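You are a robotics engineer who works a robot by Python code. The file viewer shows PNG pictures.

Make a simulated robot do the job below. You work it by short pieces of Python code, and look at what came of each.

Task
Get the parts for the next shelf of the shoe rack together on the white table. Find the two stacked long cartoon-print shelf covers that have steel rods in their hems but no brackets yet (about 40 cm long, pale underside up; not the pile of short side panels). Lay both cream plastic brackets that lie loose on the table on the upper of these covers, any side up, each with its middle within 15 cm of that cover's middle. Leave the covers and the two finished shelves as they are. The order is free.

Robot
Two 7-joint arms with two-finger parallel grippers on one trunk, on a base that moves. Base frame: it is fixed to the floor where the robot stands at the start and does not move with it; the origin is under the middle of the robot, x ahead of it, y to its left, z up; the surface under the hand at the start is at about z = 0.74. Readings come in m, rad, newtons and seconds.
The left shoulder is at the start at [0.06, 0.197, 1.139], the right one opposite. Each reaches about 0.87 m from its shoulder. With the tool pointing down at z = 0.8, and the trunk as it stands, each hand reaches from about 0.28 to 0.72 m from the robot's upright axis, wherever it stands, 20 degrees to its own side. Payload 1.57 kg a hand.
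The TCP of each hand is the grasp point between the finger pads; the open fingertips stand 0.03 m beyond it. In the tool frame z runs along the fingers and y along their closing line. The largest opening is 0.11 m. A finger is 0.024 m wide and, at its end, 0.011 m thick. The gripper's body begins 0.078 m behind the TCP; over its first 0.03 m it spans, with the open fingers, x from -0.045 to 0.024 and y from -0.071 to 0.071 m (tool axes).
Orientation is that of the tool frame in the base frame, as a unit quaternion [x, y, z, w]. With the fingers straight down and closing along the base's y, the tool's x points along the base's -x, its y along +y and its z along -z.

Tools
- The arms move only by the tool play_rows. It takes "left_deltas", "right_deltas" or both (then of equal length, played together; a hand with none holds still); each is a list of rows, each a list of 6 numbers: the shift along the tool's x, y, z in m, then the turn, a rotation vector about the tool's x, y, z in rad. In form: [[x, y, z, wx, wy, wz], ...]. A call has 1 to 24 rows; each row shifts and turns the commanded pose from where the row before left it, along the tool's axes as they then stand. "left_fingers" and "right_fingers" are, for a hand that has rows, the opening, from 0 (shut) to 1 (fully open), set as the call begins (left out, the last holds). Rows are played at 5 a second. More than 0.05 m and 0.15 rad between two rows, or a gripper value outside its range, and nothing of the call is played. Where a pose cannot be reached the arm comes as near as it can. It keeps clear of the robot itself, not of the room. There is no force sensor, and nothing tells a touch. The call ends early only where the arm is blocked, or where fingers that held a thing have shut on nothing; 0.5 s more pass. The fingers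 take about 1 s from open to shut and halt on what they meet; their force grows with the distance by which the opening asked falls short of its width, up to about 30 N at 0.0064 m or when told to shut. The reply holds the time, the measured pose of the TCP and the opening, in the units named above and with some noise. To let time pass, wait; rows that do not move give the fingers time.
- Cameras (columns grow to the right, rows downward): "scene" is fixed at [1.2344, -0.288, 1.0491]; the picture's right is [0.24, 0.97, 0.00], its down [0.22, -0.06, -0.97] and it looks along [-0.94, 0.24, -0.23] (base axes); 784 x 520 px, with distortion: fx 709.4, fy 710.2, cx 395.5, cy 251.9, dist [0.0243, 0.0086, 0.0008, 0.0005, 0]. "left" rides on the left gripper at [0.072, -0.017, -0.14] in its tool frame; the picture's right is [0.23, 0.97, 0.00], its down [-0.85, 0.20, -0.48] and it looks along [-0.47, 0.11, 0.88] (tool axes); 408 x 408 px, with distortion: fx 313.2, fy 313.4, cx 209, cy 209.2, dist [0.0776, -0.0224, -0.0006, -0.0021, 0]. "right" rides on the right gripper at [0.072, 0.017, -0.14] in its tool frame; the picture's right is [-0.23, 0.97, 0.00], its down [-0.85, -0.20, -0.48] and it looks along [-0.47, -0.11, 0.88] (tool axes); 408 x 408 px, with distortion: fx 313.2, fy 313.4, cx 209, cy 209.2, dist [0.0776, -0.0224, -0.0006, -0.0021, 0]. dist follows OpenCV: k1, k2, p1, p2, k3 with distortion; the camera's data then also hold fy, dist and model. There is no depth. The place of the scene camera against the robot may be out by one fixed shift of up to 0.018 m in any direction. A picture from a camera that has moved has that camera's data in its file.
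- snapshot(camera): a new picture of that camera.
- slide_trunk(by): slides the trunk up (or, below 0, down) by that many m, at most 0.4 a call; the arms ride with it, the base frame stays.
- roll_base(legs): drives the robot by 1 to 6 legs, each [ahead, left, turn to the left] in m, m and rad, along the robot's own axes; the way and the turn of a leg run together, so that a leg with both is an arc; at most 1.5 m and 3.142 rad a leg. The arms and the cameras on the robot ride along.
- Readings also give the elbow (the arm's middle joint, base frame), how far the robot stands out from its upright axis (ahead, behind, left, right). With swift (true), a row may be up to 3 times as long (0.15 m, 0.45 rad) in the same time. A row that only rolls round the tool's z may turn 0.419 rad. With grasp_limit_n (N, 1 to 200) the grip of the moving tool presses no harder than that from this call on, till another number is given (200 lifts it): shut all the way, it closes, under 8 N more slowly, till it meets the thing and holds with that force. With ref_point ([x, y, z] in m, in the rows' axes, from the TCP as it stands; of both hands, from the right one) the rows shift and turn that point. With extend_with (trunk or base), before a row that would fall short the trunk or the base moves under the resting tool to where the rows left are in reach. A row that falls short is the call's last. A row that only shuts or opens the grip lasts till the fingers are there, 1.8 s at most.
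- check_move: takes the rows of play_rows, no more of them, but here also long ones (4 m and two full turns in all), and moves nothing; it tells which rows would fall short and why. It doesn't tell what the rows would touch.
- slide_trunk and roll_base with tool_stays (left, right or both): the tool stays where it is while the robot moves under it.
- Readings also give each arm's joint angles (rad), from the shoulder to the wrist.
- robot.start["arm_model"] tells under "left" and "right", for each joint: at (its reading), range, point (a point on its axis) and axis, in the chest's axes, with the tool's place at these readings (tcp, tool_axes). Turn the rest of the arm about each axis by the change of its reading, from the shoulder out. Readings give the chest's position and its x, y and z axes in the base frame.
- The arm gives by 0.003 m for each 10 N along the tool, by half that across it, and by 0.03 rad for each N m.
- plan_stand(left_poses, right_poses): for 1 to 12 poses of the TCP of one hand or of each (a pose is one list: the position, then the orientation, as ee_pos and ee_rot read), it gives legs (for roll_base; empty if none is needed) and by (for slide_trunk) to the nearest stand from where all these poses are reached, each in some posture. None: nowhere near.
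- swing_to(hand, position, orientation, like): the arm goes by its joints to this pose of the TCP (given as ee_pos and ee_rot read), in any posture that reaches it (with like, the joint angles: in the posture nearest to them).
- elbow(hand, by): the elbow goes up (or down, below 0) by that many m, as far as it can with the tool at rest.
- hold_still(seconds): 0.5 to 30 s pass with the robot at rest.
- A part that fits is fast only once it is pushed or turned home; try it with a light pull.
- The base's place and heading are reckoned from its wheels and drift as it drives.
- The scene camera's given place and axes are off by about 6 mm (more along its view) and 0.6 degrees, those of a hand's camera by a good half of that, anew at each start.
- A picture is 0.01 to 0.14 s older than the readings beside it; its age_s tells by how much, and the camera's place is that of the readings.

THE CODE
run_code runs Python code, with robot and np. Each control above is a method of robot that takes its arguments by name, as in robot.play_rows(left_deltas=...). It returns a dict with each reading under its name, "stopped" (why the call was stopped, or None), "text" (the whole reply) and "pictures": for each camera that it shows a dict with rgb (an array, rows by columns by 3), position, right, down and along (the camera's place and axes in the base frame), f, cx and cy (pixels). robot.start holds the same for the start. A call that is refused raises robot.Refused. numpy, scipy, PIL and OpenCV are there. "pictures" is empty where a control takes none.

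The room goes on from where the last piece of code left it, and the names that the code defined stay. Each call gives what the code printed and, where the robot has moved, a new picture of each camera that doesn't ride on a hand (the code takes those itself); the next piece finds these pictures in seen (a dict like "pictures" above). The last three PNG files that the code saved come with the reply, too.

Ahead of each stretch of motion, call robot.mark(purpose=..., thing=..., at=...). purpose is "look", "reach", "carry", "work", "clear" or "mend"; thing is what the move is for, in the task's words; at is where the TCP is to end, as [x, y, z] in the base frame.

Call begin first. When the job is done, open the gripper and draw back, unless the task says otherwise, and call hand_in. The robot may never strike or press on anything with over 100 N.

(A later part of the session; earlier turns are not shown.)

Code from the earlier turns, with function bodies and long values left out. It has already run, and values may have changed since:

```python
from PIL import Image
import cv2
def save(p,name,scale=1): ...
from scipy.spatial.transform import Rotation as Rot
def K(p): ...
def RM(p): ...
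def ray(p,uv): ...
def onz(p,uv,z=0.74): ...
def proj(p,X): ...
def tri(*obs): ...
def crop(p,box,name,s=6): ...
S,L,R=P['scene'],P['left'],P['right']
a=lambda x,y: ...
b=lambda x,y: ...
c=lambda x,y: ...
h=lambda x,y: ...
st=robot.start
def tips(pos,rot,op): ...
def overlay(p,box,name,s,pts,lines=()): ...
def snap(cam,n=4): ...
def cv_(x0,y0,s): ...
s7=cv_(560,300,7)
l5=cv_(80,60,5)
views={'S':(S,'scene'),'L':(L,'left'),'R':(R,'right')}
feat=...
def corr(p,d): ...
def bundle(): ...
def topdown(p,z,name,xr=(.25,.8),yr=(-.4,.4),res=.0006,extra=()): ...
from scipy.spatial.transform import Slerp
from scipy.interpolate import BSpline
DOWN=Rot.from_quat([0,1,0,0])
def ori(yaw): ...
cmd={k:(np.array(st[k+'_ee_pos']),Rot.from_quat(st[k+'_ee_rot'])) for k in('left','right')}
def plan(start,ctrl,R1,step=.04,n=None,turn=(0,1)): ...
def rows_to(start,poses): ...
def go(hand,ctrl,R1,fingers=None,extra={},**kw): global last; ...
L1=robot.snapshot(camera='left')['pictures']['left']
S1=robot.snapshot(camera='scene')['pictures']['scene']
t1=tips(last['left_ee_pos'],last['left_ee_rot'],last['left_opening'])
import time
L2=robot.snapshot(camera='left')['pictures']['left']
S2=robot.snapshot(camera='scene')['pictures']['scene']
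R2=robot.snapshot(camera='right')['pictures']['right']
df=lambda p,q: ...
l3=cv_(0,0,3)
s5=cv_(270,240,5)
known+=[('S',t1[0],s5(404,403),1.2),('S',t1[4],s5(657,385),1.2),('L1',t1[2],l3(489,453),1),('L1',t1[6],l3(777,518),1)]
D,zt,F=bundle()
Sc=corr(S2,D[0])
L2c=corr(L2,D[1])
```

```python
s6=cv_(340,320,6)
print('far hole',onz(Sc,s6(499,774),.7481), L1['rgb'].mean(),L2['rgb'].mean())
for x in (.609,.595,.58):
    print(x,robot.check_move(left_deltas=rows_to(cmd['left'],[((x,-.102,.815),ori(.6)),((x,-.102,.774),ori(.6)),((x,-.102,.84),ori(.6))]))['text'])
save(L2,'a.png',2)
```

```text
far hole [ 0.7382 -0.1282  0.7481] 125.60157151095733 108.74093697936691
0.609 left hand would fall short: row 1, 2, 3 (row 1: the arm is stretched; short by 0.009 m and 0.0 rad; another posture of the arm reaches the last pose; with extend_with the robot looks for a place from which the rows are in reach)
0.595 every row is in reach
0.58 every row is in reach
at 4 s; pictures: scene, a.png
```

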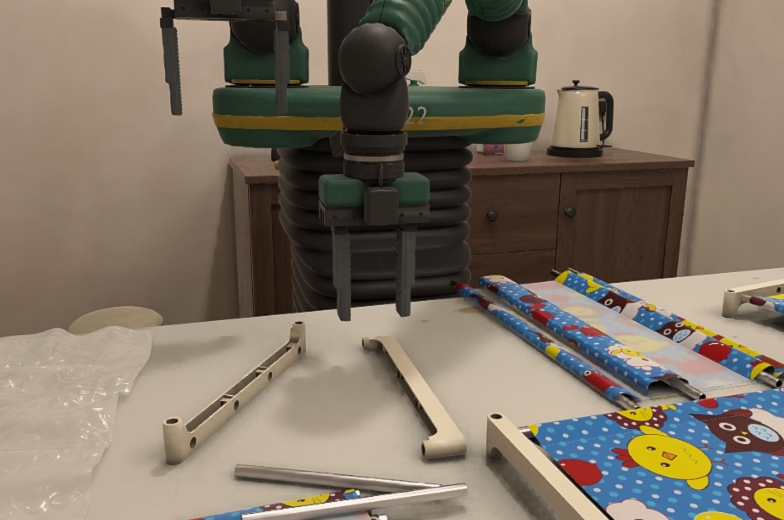

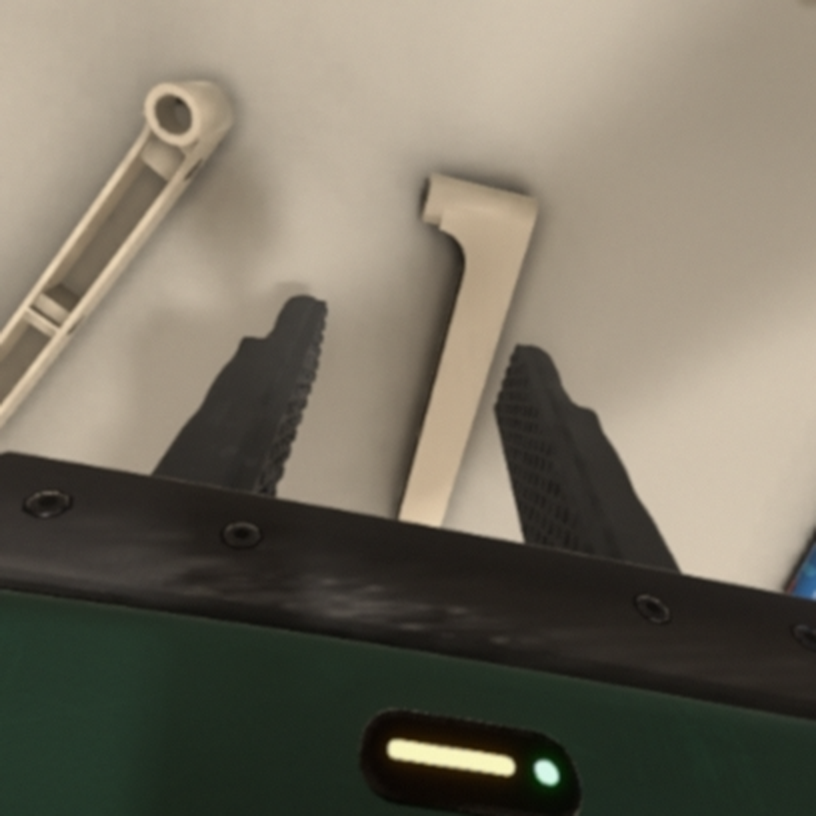

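```python
robot.mark(purpose='reach',thing='cream plastic bracket lying on its side',at=[.586,-.1025,.776])
go('left',[(.586,-.1025,.822),(.586,-.1025,.776)],ori(.5),step=.03)
L3=robot.snapshot(camera='left')['pictures']['left'];S3=robot.snapshot(camera='scene')['pictures']['scene']
save(L3,'a.png',2); crop(S3,(340,320,540,490),'b.png',5)
```

```text
stopped None t 5.4 pos [0.5863, -0.101, 0.7761] err [0.0003 0.0015 0.0001] rot err [0.002  0.     0.0013] open 0.0551
at 5 s; pictures: scene, a.png, b.png
```

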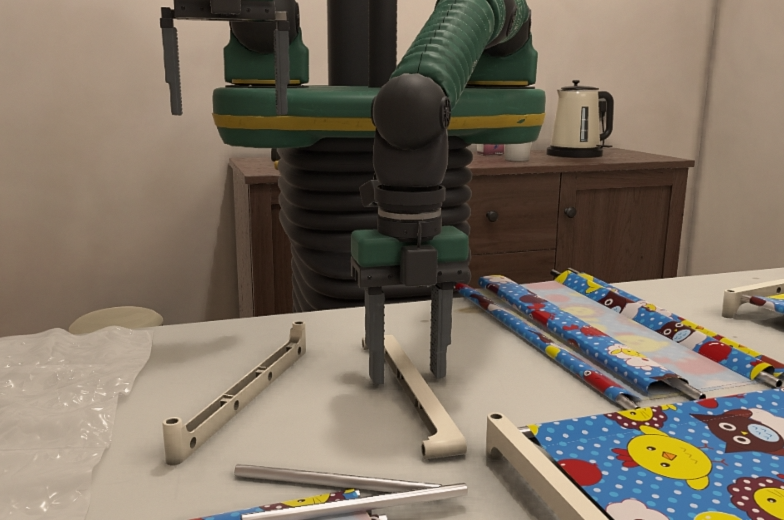

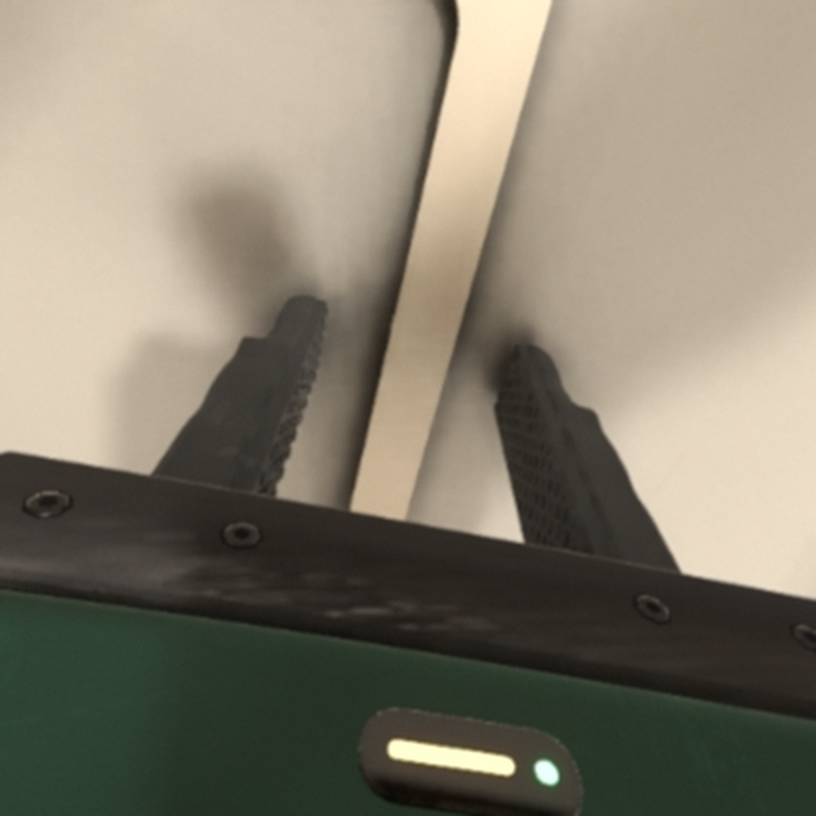

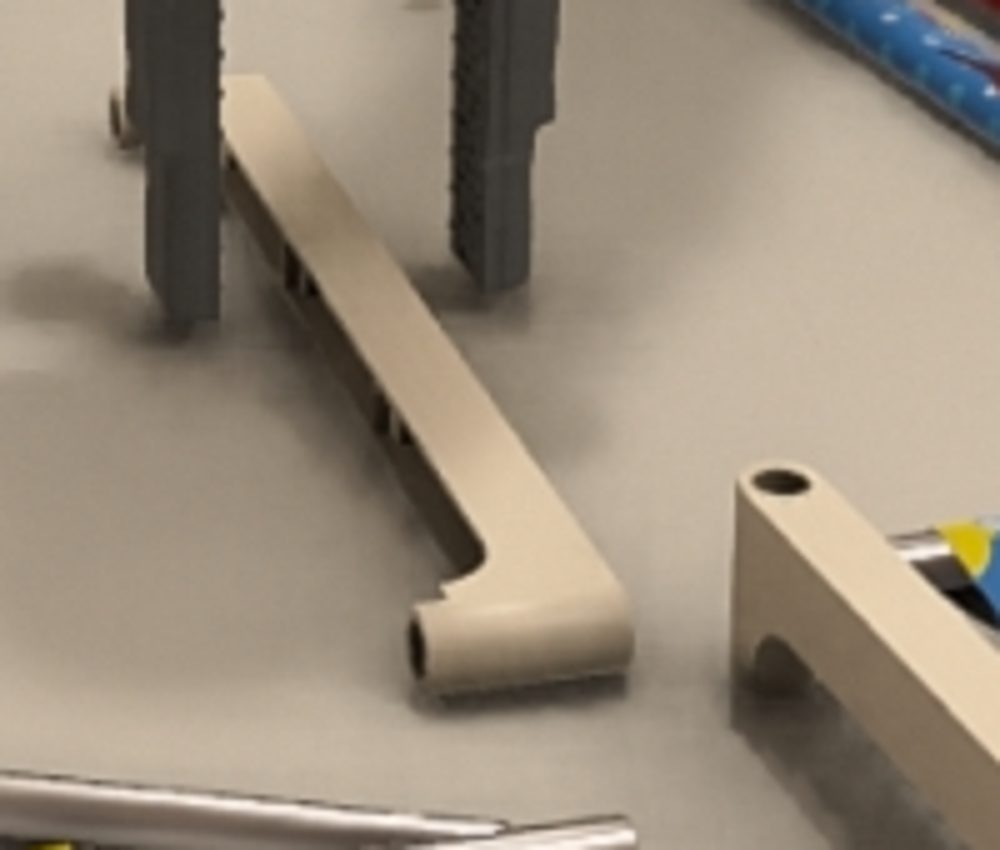

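```python
r=robot.play_rows(left_deltas=[[0]*6],left_fingers=0,grasp_limit_n=22)
print(r['stopped'],r['left_opening'],r['left_ee_pos'],r['t'])
L4=robot.snapshot(camera='left')['pictures']['left']; save(L4,'a.png',2)
Lc=corr(L,D[1]); lb=cv_(160,0,5)
e1=np.array([onz(Lc,lb(*q),.754) for q in [(541,10),(470,350),(415,600),(356,890)]]); e2=np.array([onz(Lc,lb(*q),.744) for q in [(868,10),(810,225),(680,660),(610,915)]])
print(e1,e2); print(np.polyfit(e1[:,0]-.5,e1[:,1],1),np.polyfit(e2[:,0]-.5,e2[:,1],1))
```

```text
None 0.0172 [0.5856, -0.102, 0.7779] 7.1
[[0.4391 0.1553 0.754 ]
 [0.5108 0.1605 0.754 ]
 [0.5745 0.1643 0.754 ]
 [0.6629 0.171  0.754 ]] [[0.4213 0.2328 0.744 ]
 [0.4654 0.2377 0.744 ]
 [0.5759 0.2459 0.744 ]
 [0.657  0.2536 0.744 ]]
[0.0697 0.1595] [0.0858 0.24  ]
at 7 s; pictures: scene, a.png
```

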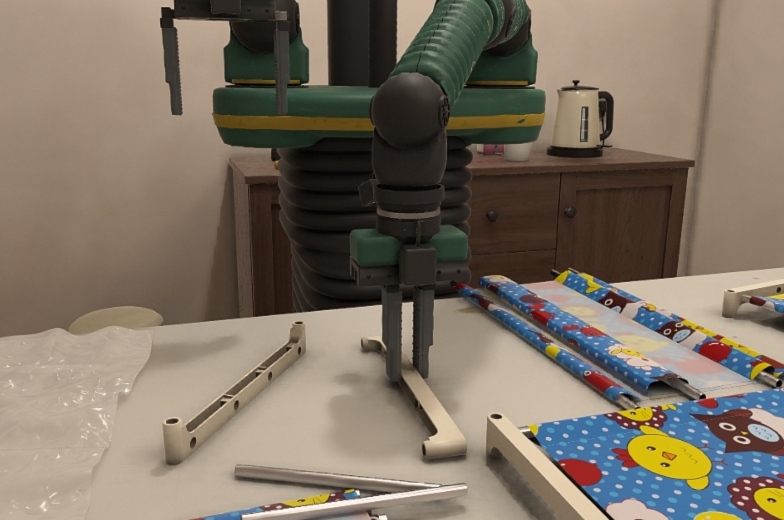

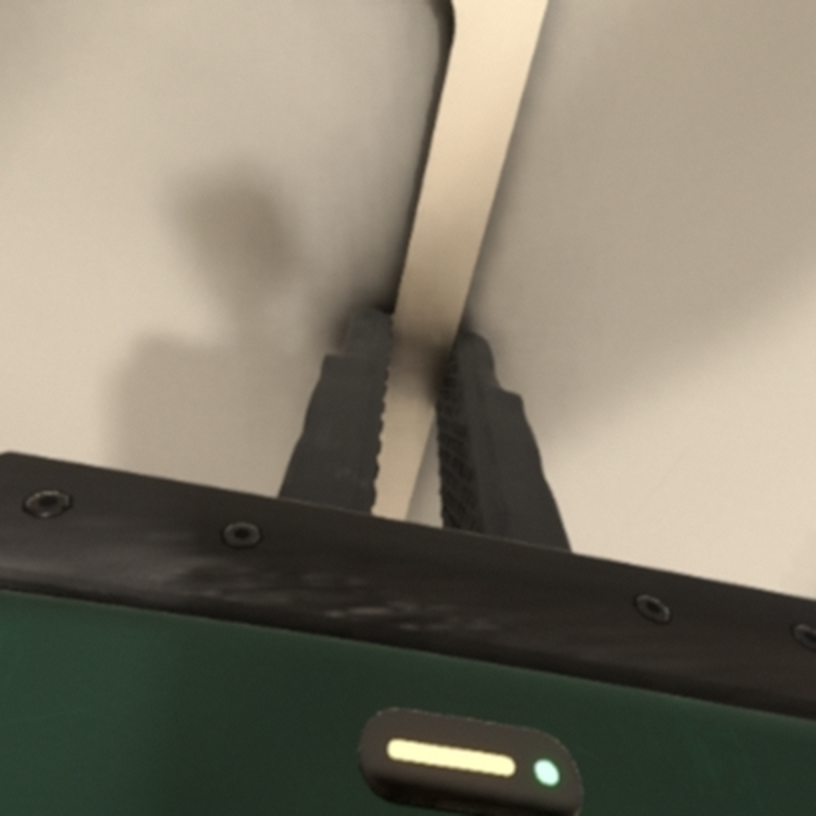

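```python
robot.mark(purpose='carry',thing='cream plastic bracket, onto the upper shelf cover',at=[.50,.191,.778])
go('left',[(.582,-.1025,.875),(.50,.02,.875),(.50,.191,.875),(.50,.191,.812)],ori(4.2),step=.035)
r5=last
L5=robot.snapshot(camera='left')['pictures']['left'];S5=robot.snapshot(camera='scene')['pictures']['scene']
save(L5,'a.png',3); crop(S5,(440,230,784,430),'b.png',4)
topdown(corr(L5,D[1]),.75,'c.png',xr=(.35,.7),yr=(0,.4),res=.0004)
```

```text
stopped None t 10.9 pos [0.4988, 0.1927, 0.8125] err [-0.0012  0.0017  0.0005] rot err [0.0039 0.0021 0.0047] open 0.0169
at 11 s; pictures: scene, a.png, b.png, c.png
```

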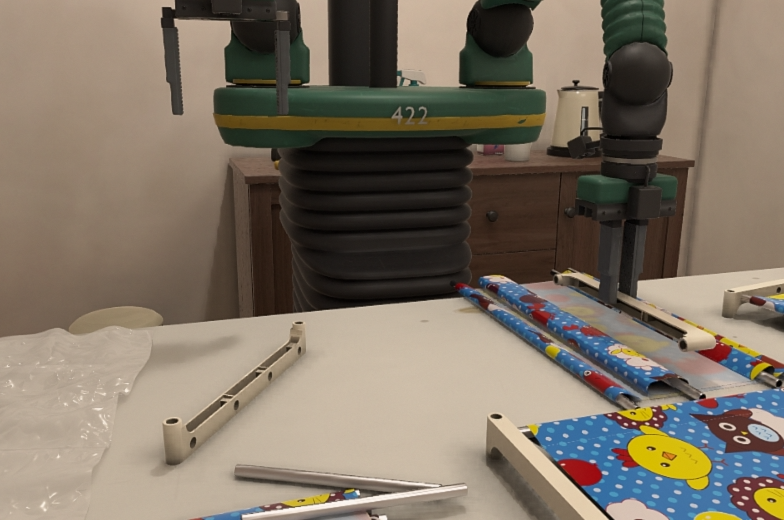

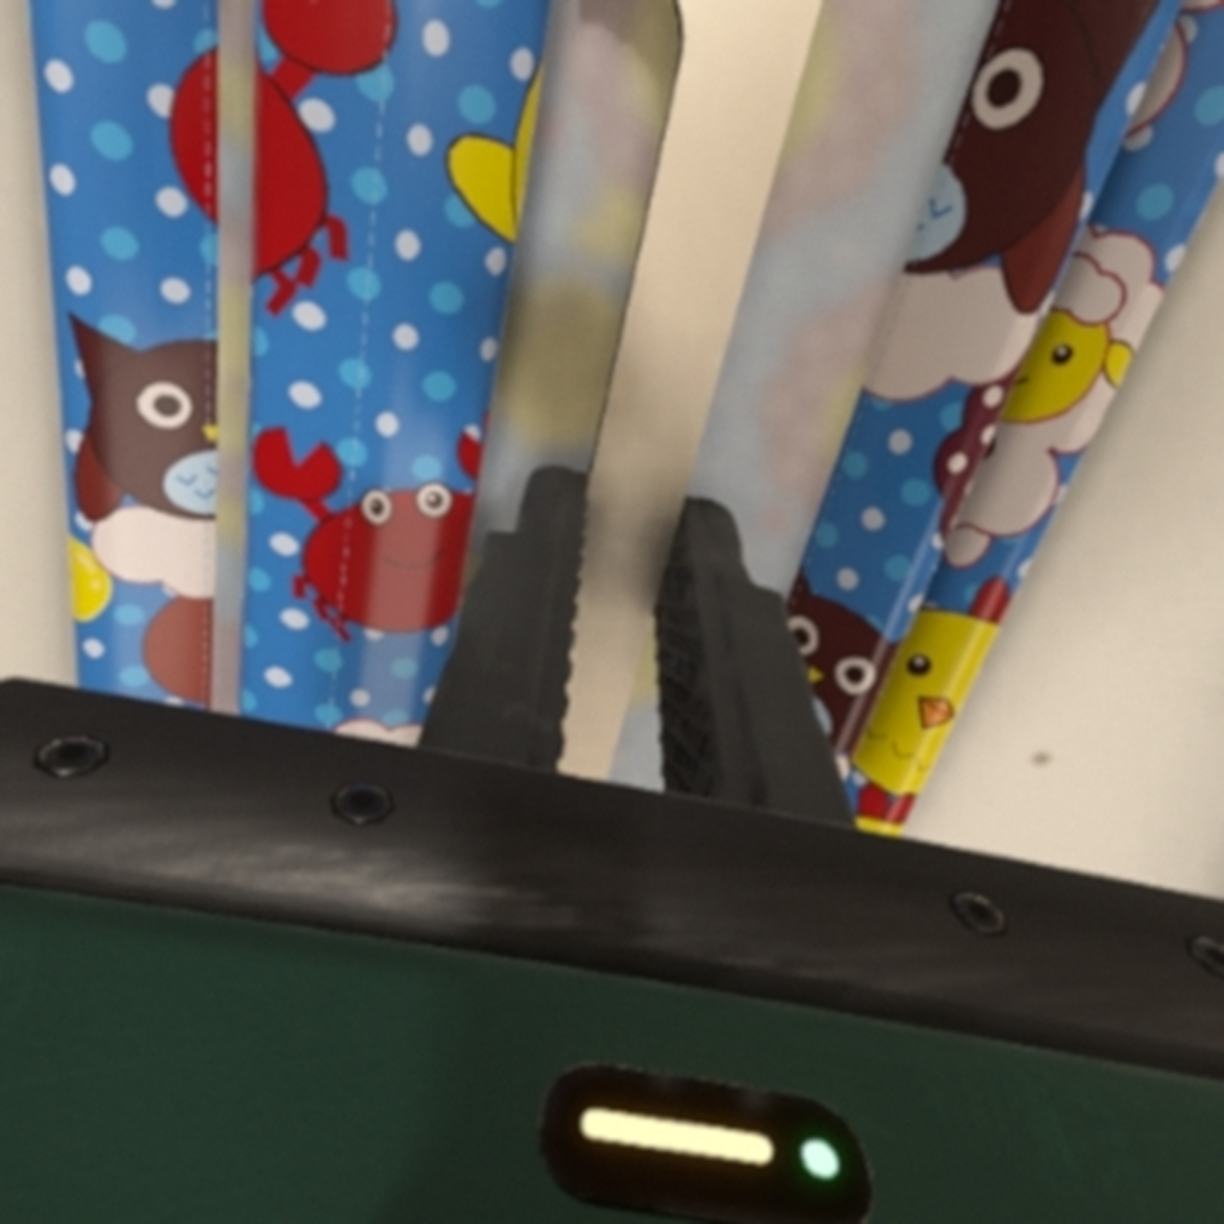

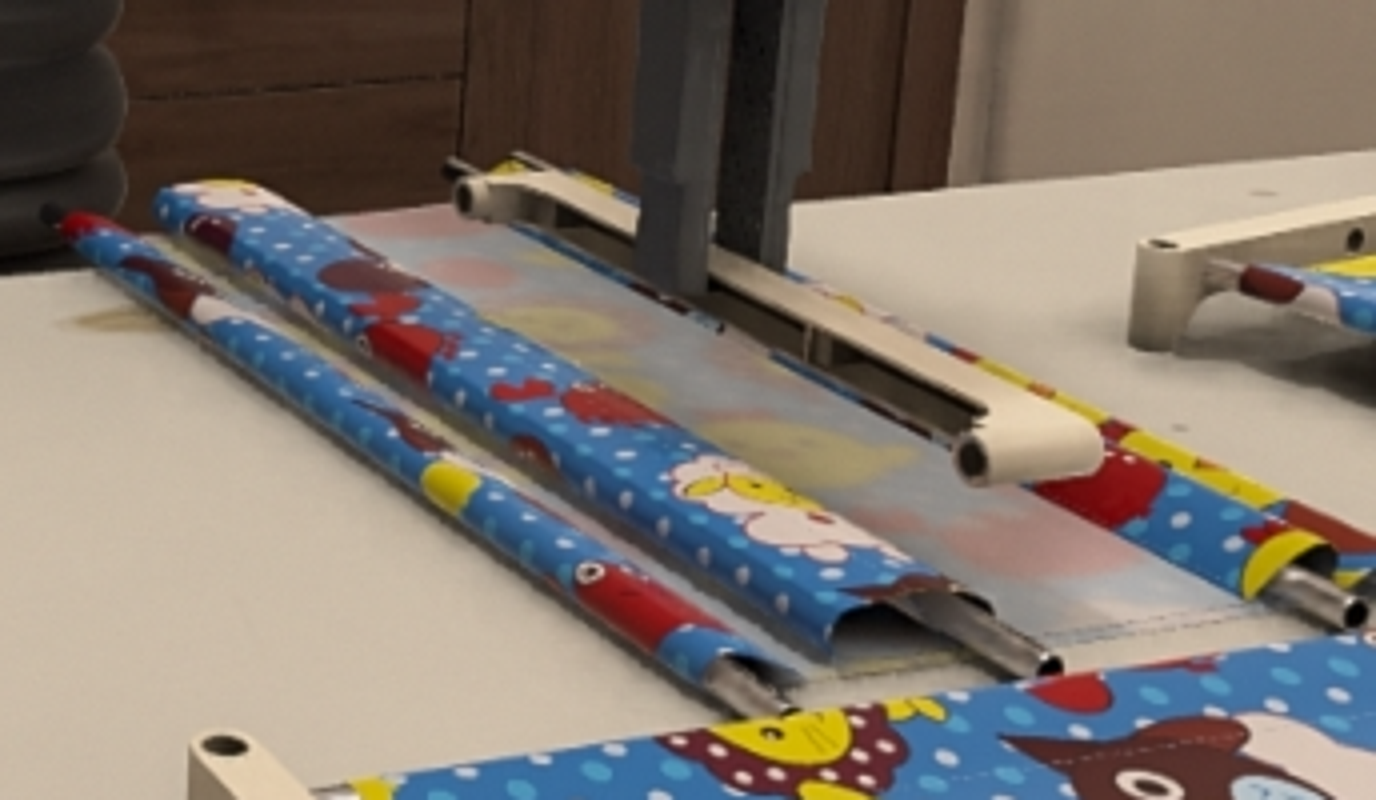

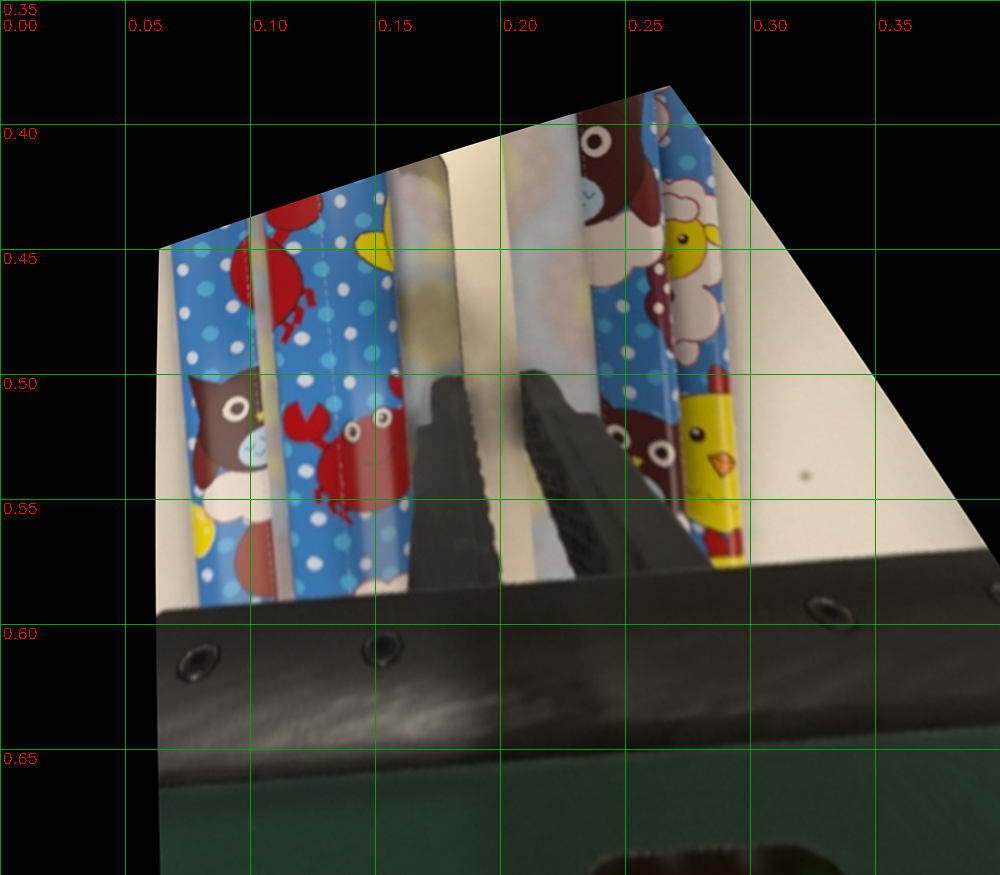

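```python
views['L5']=(L5,'left')
feat['spot'].append(('L5',l3(1041,758))); feat['e4'].append(('L5',l3(854,675))); feat['e3'].append(('L5',l3(801,637)))
feat['e6']=[('S',b(675,208)),('L5',l3(1008,89))]
feat['crab']=[('L',l5(837,53)),('L5',l3(434,499))]
D,zt,F=bundle(); Sc=corr(S5,D[0]); L5c=corr(L5,D[1])
tp=np.array(r5['left_ee_pos']); Rt=Rot.from_quat(r5['left_ee_rot'])
for q in [(551,10),(517,240),(490,410),(465,590)]: X=onz(L5c,l3(*q),.75); print('hem1',X,Rt.inv().apply(X-tp))
for q in [(993,10),(903,270),(862,390),(802,565)]: X=onz(L5c,l3(*q),.744); print('hem2',X,Rt.inv().apply(X-tp))
b4=cv_(440,230,4)
for q,xx in [((465,197),.100),((970,462),-.152)]:
    print(b4(*q),proj(Sc,tp+Rt.apply([xx,-.027,.028])))
print('seam',tri((Sc,s7(510,135)),(L5c,l3(862,390))),tri((Sc,s7(417,95)),(L5c,l3(903,270))))
```

```text
28.654618863724558 [[ 0.0081  0.0055 -0.0183 -0.0075  0.0011 -0.0126]
 [ 0.0002 -0.0007 -0.003  -0.0063  0.0022  0.0013]
 [ 0.     -0.0042  0.0035 -0.0005  0.0107  0.0084]] table 0.7410862604910542 0.0012275598502741061
Apost [ 0.4774 -0.2021  0.7749]
Arib1 [ 0.5538 -0.2489  0.7539]
Arib2 [ 0.6143 -0.2855  0.7538]
Bhole [ 0.4011 -0.1516  0.7483]
stain [ 0.4078 -0.0302  0.741 ]
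spot [0.5457 0.3295 0.7412]
eye1 [0.7883 0.1236 0.7661]
eye2 [0.8094 0.1203 0.7655]
chick [0.806  0.0399 0.7654]
e3 [0.5264 0.2482 0.7478]
e4 [0.5284 0.2619 0.7564]
e5 [0.6296 0.0825 0.7512]
sheep [0.6248 0.1525 0.7584]
rod1 [0.6995 0.1692 0.7487]
rod2 [0.6849 0.2697 0.747 ]
Bfar [ 0.6566 -0.1126  0.7466]
Bhole2 [ 0.4865 -0.1291  0.7474]
e6 [0.4061 0.2388 0.7493]
crab [0.5144 0.1532 0.7553]
hem1 [0.4197 0.1547 0.75  ] [ 0.0817 -0.032   0.0625]
hem1 [0.4579 0.1578 0.75  ] [ 0.0434 -0.0319  0.0625]
hem1 [0.4928 0.1603 0.75  ] [ 0.0084 -0.0321  0.0624]
hem1 [0.5375 0.1647 0.75  ] [-0.0365 -0.0312  0.0623]
hem2 [0.3955 0.2318 0.744 ] [0.0998 0.0467 0.0689]
hem2 [0.4403 0.2359 0.744 ] [0.0549 0.0473 0.0688]
hem2 [0.4655 0.2383 0.744 ] [0.0295 0.0477 0.0687]
hem2 [0.5092 0.2422 0.744 ] [-0.0144  0.0483  0.0687]
(555.875, 278.875) [[555.9284 279.3504]]
(682.125, 345.125) [[684.0241 344.0111]]
seam (array([0.4656, 0.2385, 0.7439]), [0.00023255538754327155, 0.00023255538754326745]) (array([0.44  , 0.2354, 0.7438]), [0.0005828630934815861, 0.0005828630934815683])
at 11 s; pictures: none, as the robot has not moved
```

```python
go('left',[(.50,.1905,.778)],ori(4.3),n=4)
L6=robot.snapshot(camera='left')['pictures']['left'];S6=robot.snapshot(camera='scene')['pictures']['scene']
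save(L6,'a.png',2); crop(S6,(440,230,784,430),'b.png',4)
```

```text
stopped None t 12.2 pos [0.4975, 0.1914, 0.7791] err [-0.0025  0.0009  0.0011] rot err [0.0039 0.0021 0.003 ] open 0.0169
at 12 s; pictures: scene, a.png, b.png
```

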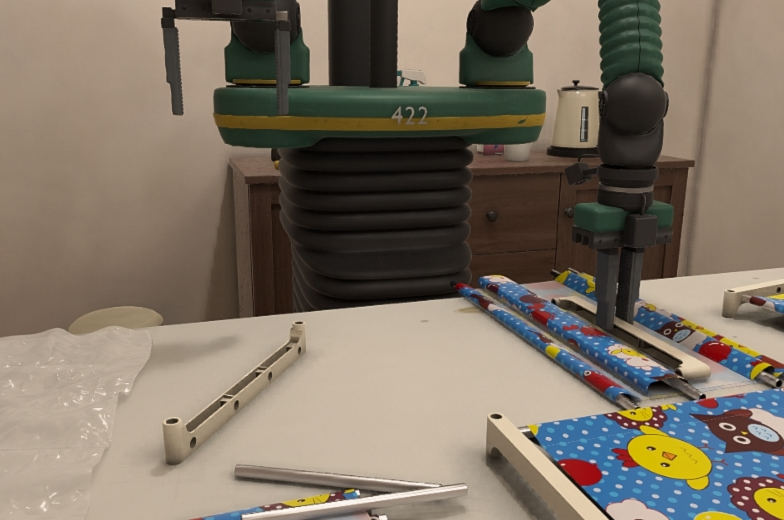

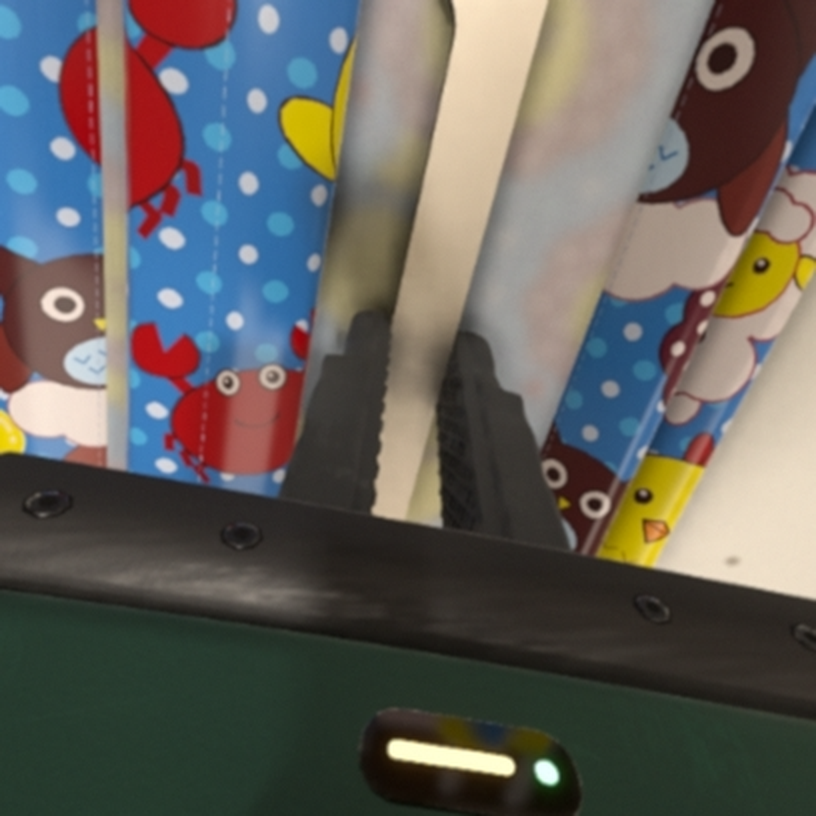

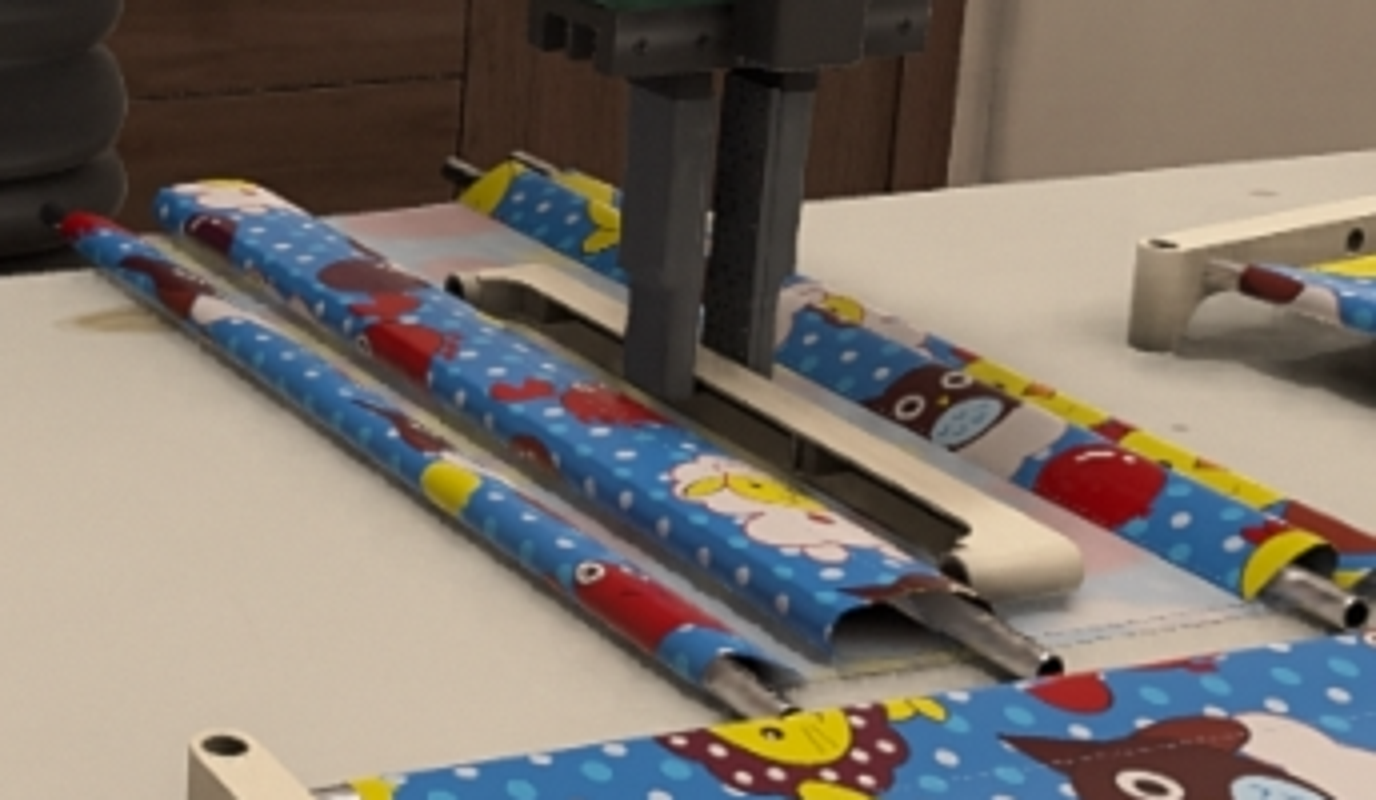

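```python
robot.mark(purpose='clear',thing='cream plastic bracket on the upper shelf cover',at=[.46,.44,.98])
r=robot.play_rows(left_deltas=[[0]*6],left_fingers=.26); print(r['left_opening'],r['stopped'])
go('left',[(.50,.1905,.86),(.49,.22,.96),(.46,.44,.98)],ori(4.3))
L7=robot.snapshot(camera='left')['pictures']['left'];S7=robot.snapshot(camera='scene')['pictures']['scene'];R7=robot.snapshot(camera='right')['pictures']['right']
save(L7,'a.png',2); crop(S7,(440,230,784,430),'b.png',4); save(R7,'c.png',2)
```

```text
0.029 None
stopped None t 16.7 pos [0.4596, 0.4411, 0.9797] err [-0.0004  0.0011 -0.0003] rot err [ 0.0001 -0.002   0.005 ] open 0.029
at 17 s; pictures: scene, a.png, b.png, c.png
```

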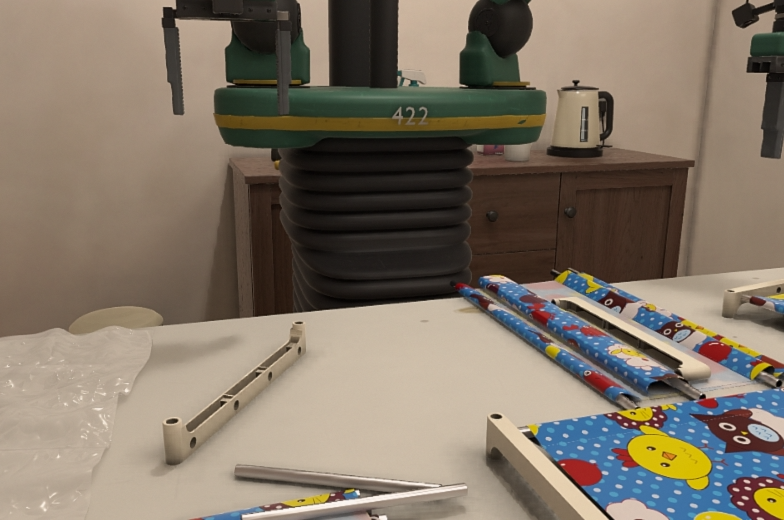

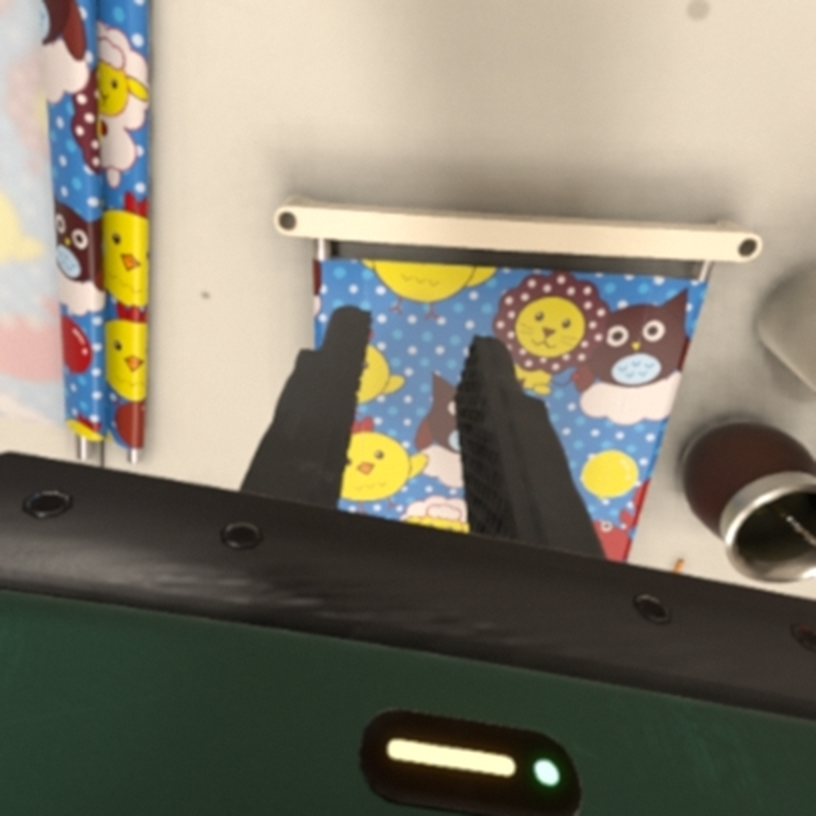

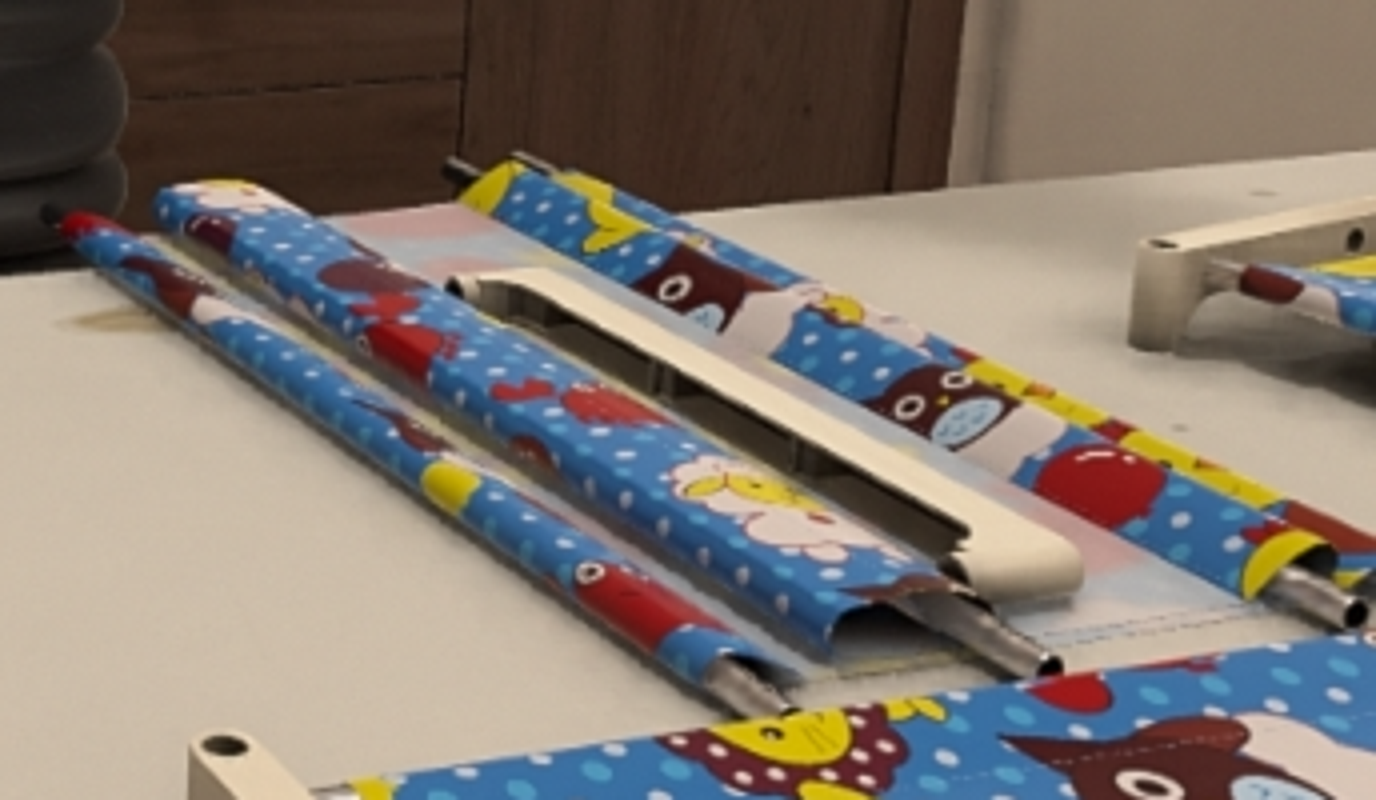

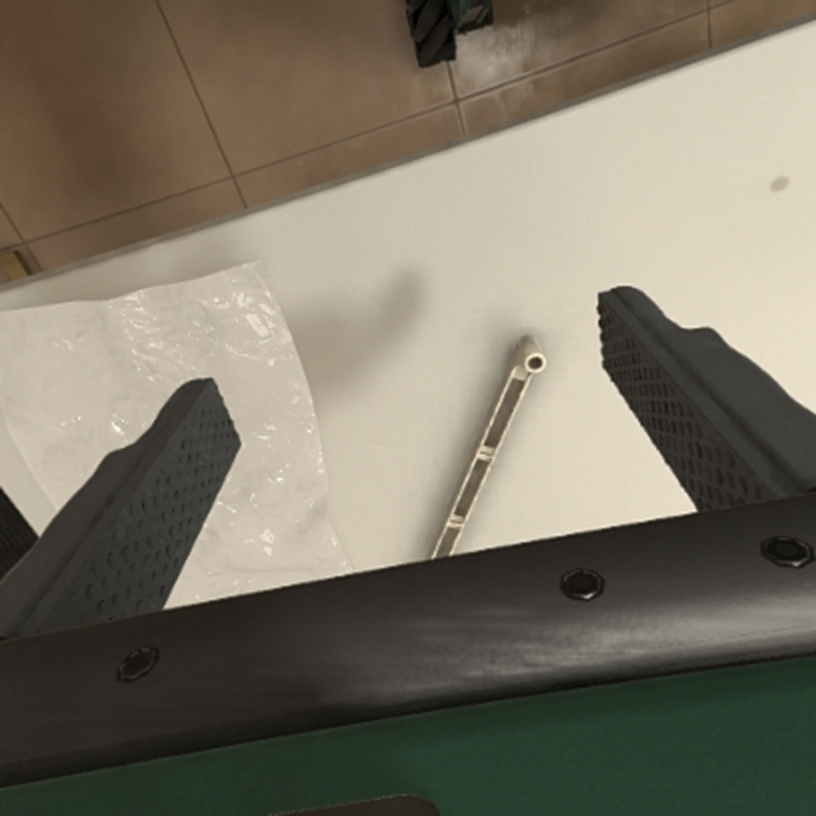

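```python
robot.mark(purpose='reach',thing='second cream plastic bracket',at=[.531,-.234,.776])
go('right',[(.52,-.236,.95),(.531,-.234,.83)],ori(-30.6),fingers=.5)
r8=last
R8=robot.snapshot(camera='right')['pictures']['right'];S8=robot.snapshot(camera='scene')['pictures']['scene']
save(R8,'a.png',3)
t8=tips(last['right_ee_pos'],last['right_ee_rot'],last['right_opening'])
overlay(corr(S8,D[0]),(150,270,370,480),'b.png',5,t8)
topdown(corr(R8,D[2]),.758,'c.png',xr=(.4,.75),yr=(-.45,0),res=.0004)
```

```text
stopped None t 19.6 pos [0.5306, -0.233, 0.8323] err [-0.0004  0.001   0.0023] rot err [-0.0058  0.0016  0.0038] open 0.0555
at 20 s; pictures: scene, a.png, b.png, c.png
```

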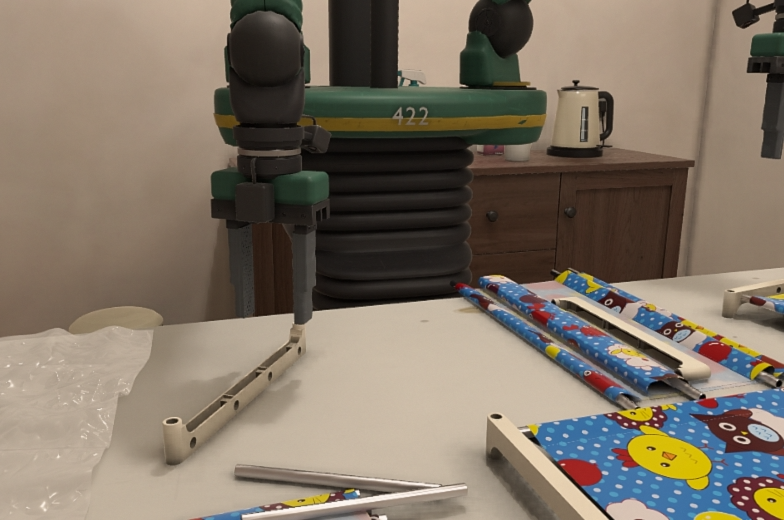

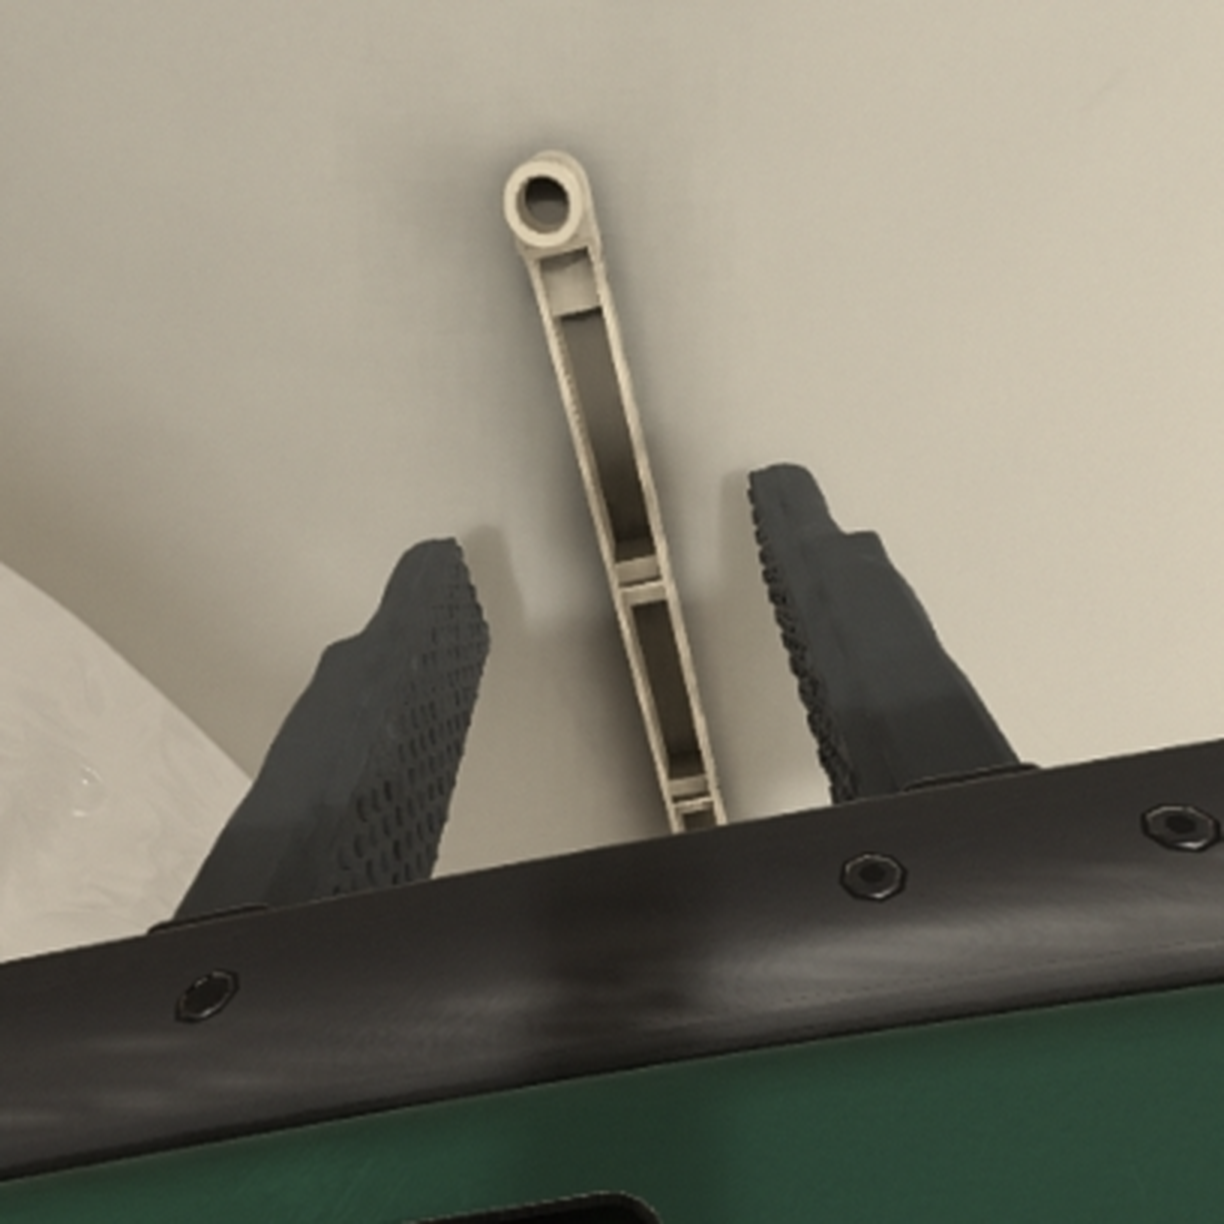

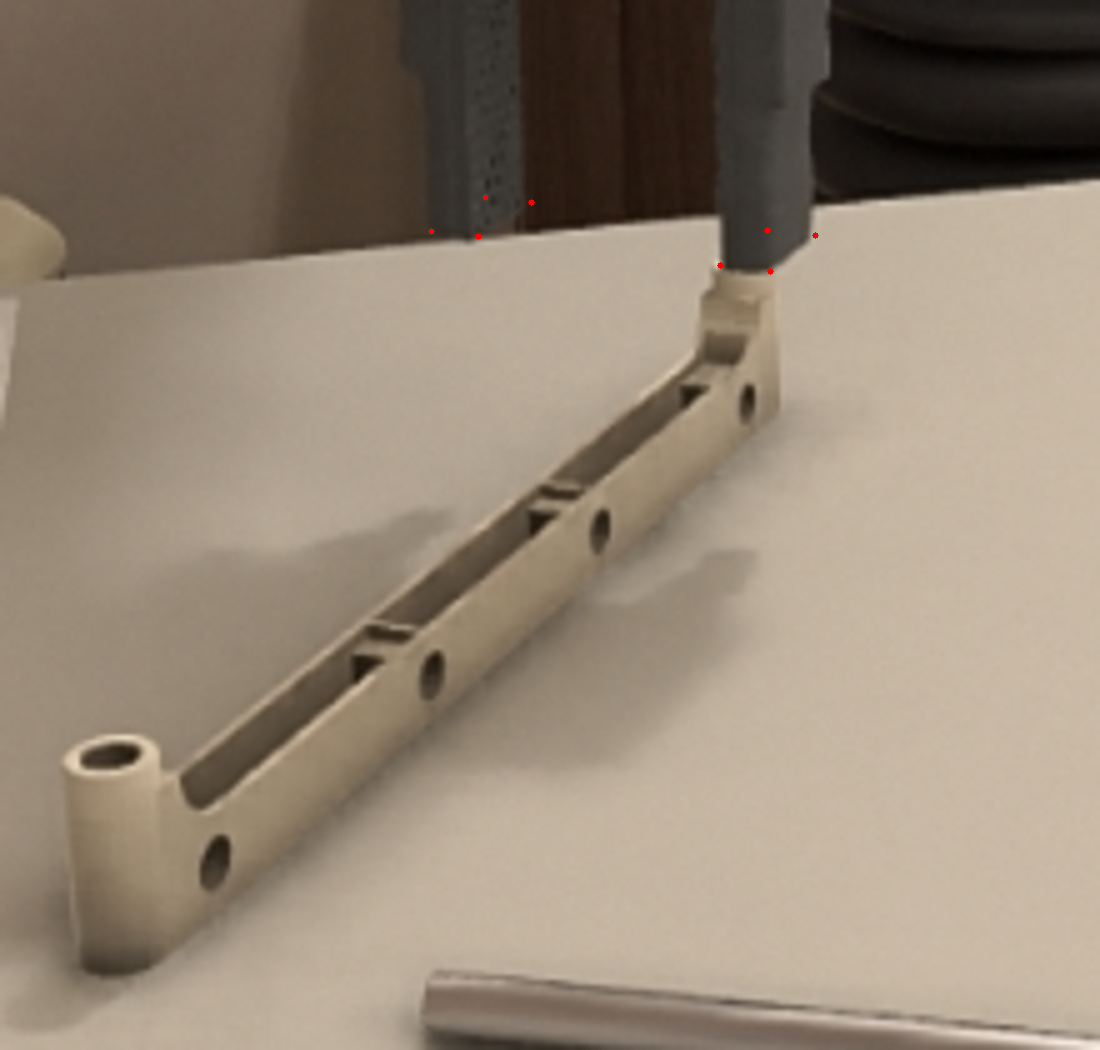

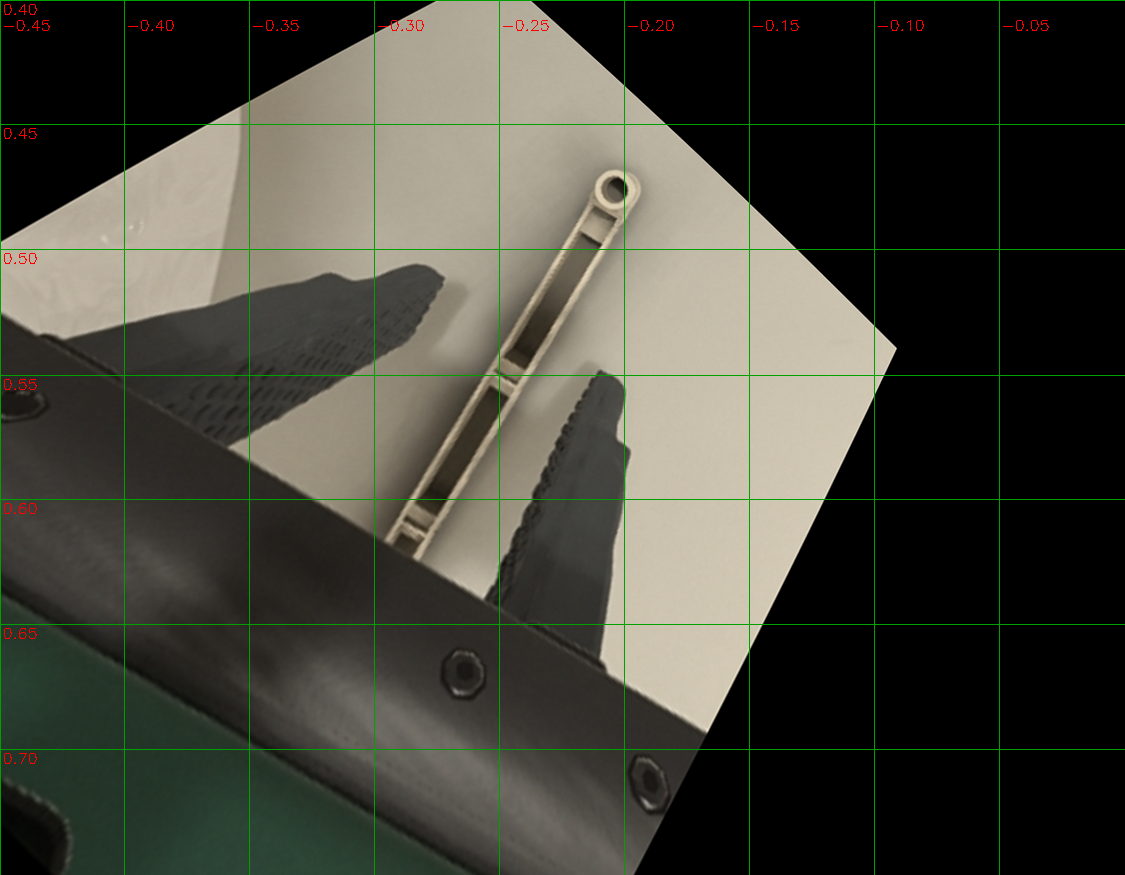

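```python
R8c=corr(R8,D[2]); tp=np.array(r8['right_ee_pos']); Rt=Rot.from_quat(r8['right_ee_rot'])
ys=[]
for q,z in [((544,204),.776),((602,400),.759),((641,584),.759),((692,797),.759)]:
    X=onz(R8c,l3(*q),z); v=Rt.inv().apply(X-tp); ys.append(v[1]); print(X,v)
dy=float(np.clip(np.mean(ys[:3]),-.003,.003))
gA=np.array([.531,-.234,.775])+ori(-30.6).apply([0,dy,0]); print(gA)
go('right',[gA],ori(-30.8),n=5)
R9=robot.snapshot(camera='right')['pictures']['right'];S9=robot.snapshot(camera='scene')['pictures']['scene']
save(R9,'a.png',2); crop(S9,(150,270,370,480),'b.png',4)
```

```text
[ 0.4756 -0.2021  0.776 ] [ 0.0631 -0.0008  0.0562]
[ 0.5118 -0.223   0.759 ] [ 0.0214 -0.0004  0.0733]
[ 0.551  -0.2479  0.759 ] [-0.025  -0.0021  0.0734]
[ 0.6095 -0.2831  0.759 ] [-0.0933 -0.0029  0.0735]
[ 0.5304 -0.235   0.775 ]
stopped None t 21.1 pos [0.5295, -0.2337, 0.7775] err [-0.0009  0.0013  0.0025] rot err [-0.0077  0.0021 -0.0009] open 0.0555
at 21 s; pictures: scene, a.png, b.png
```

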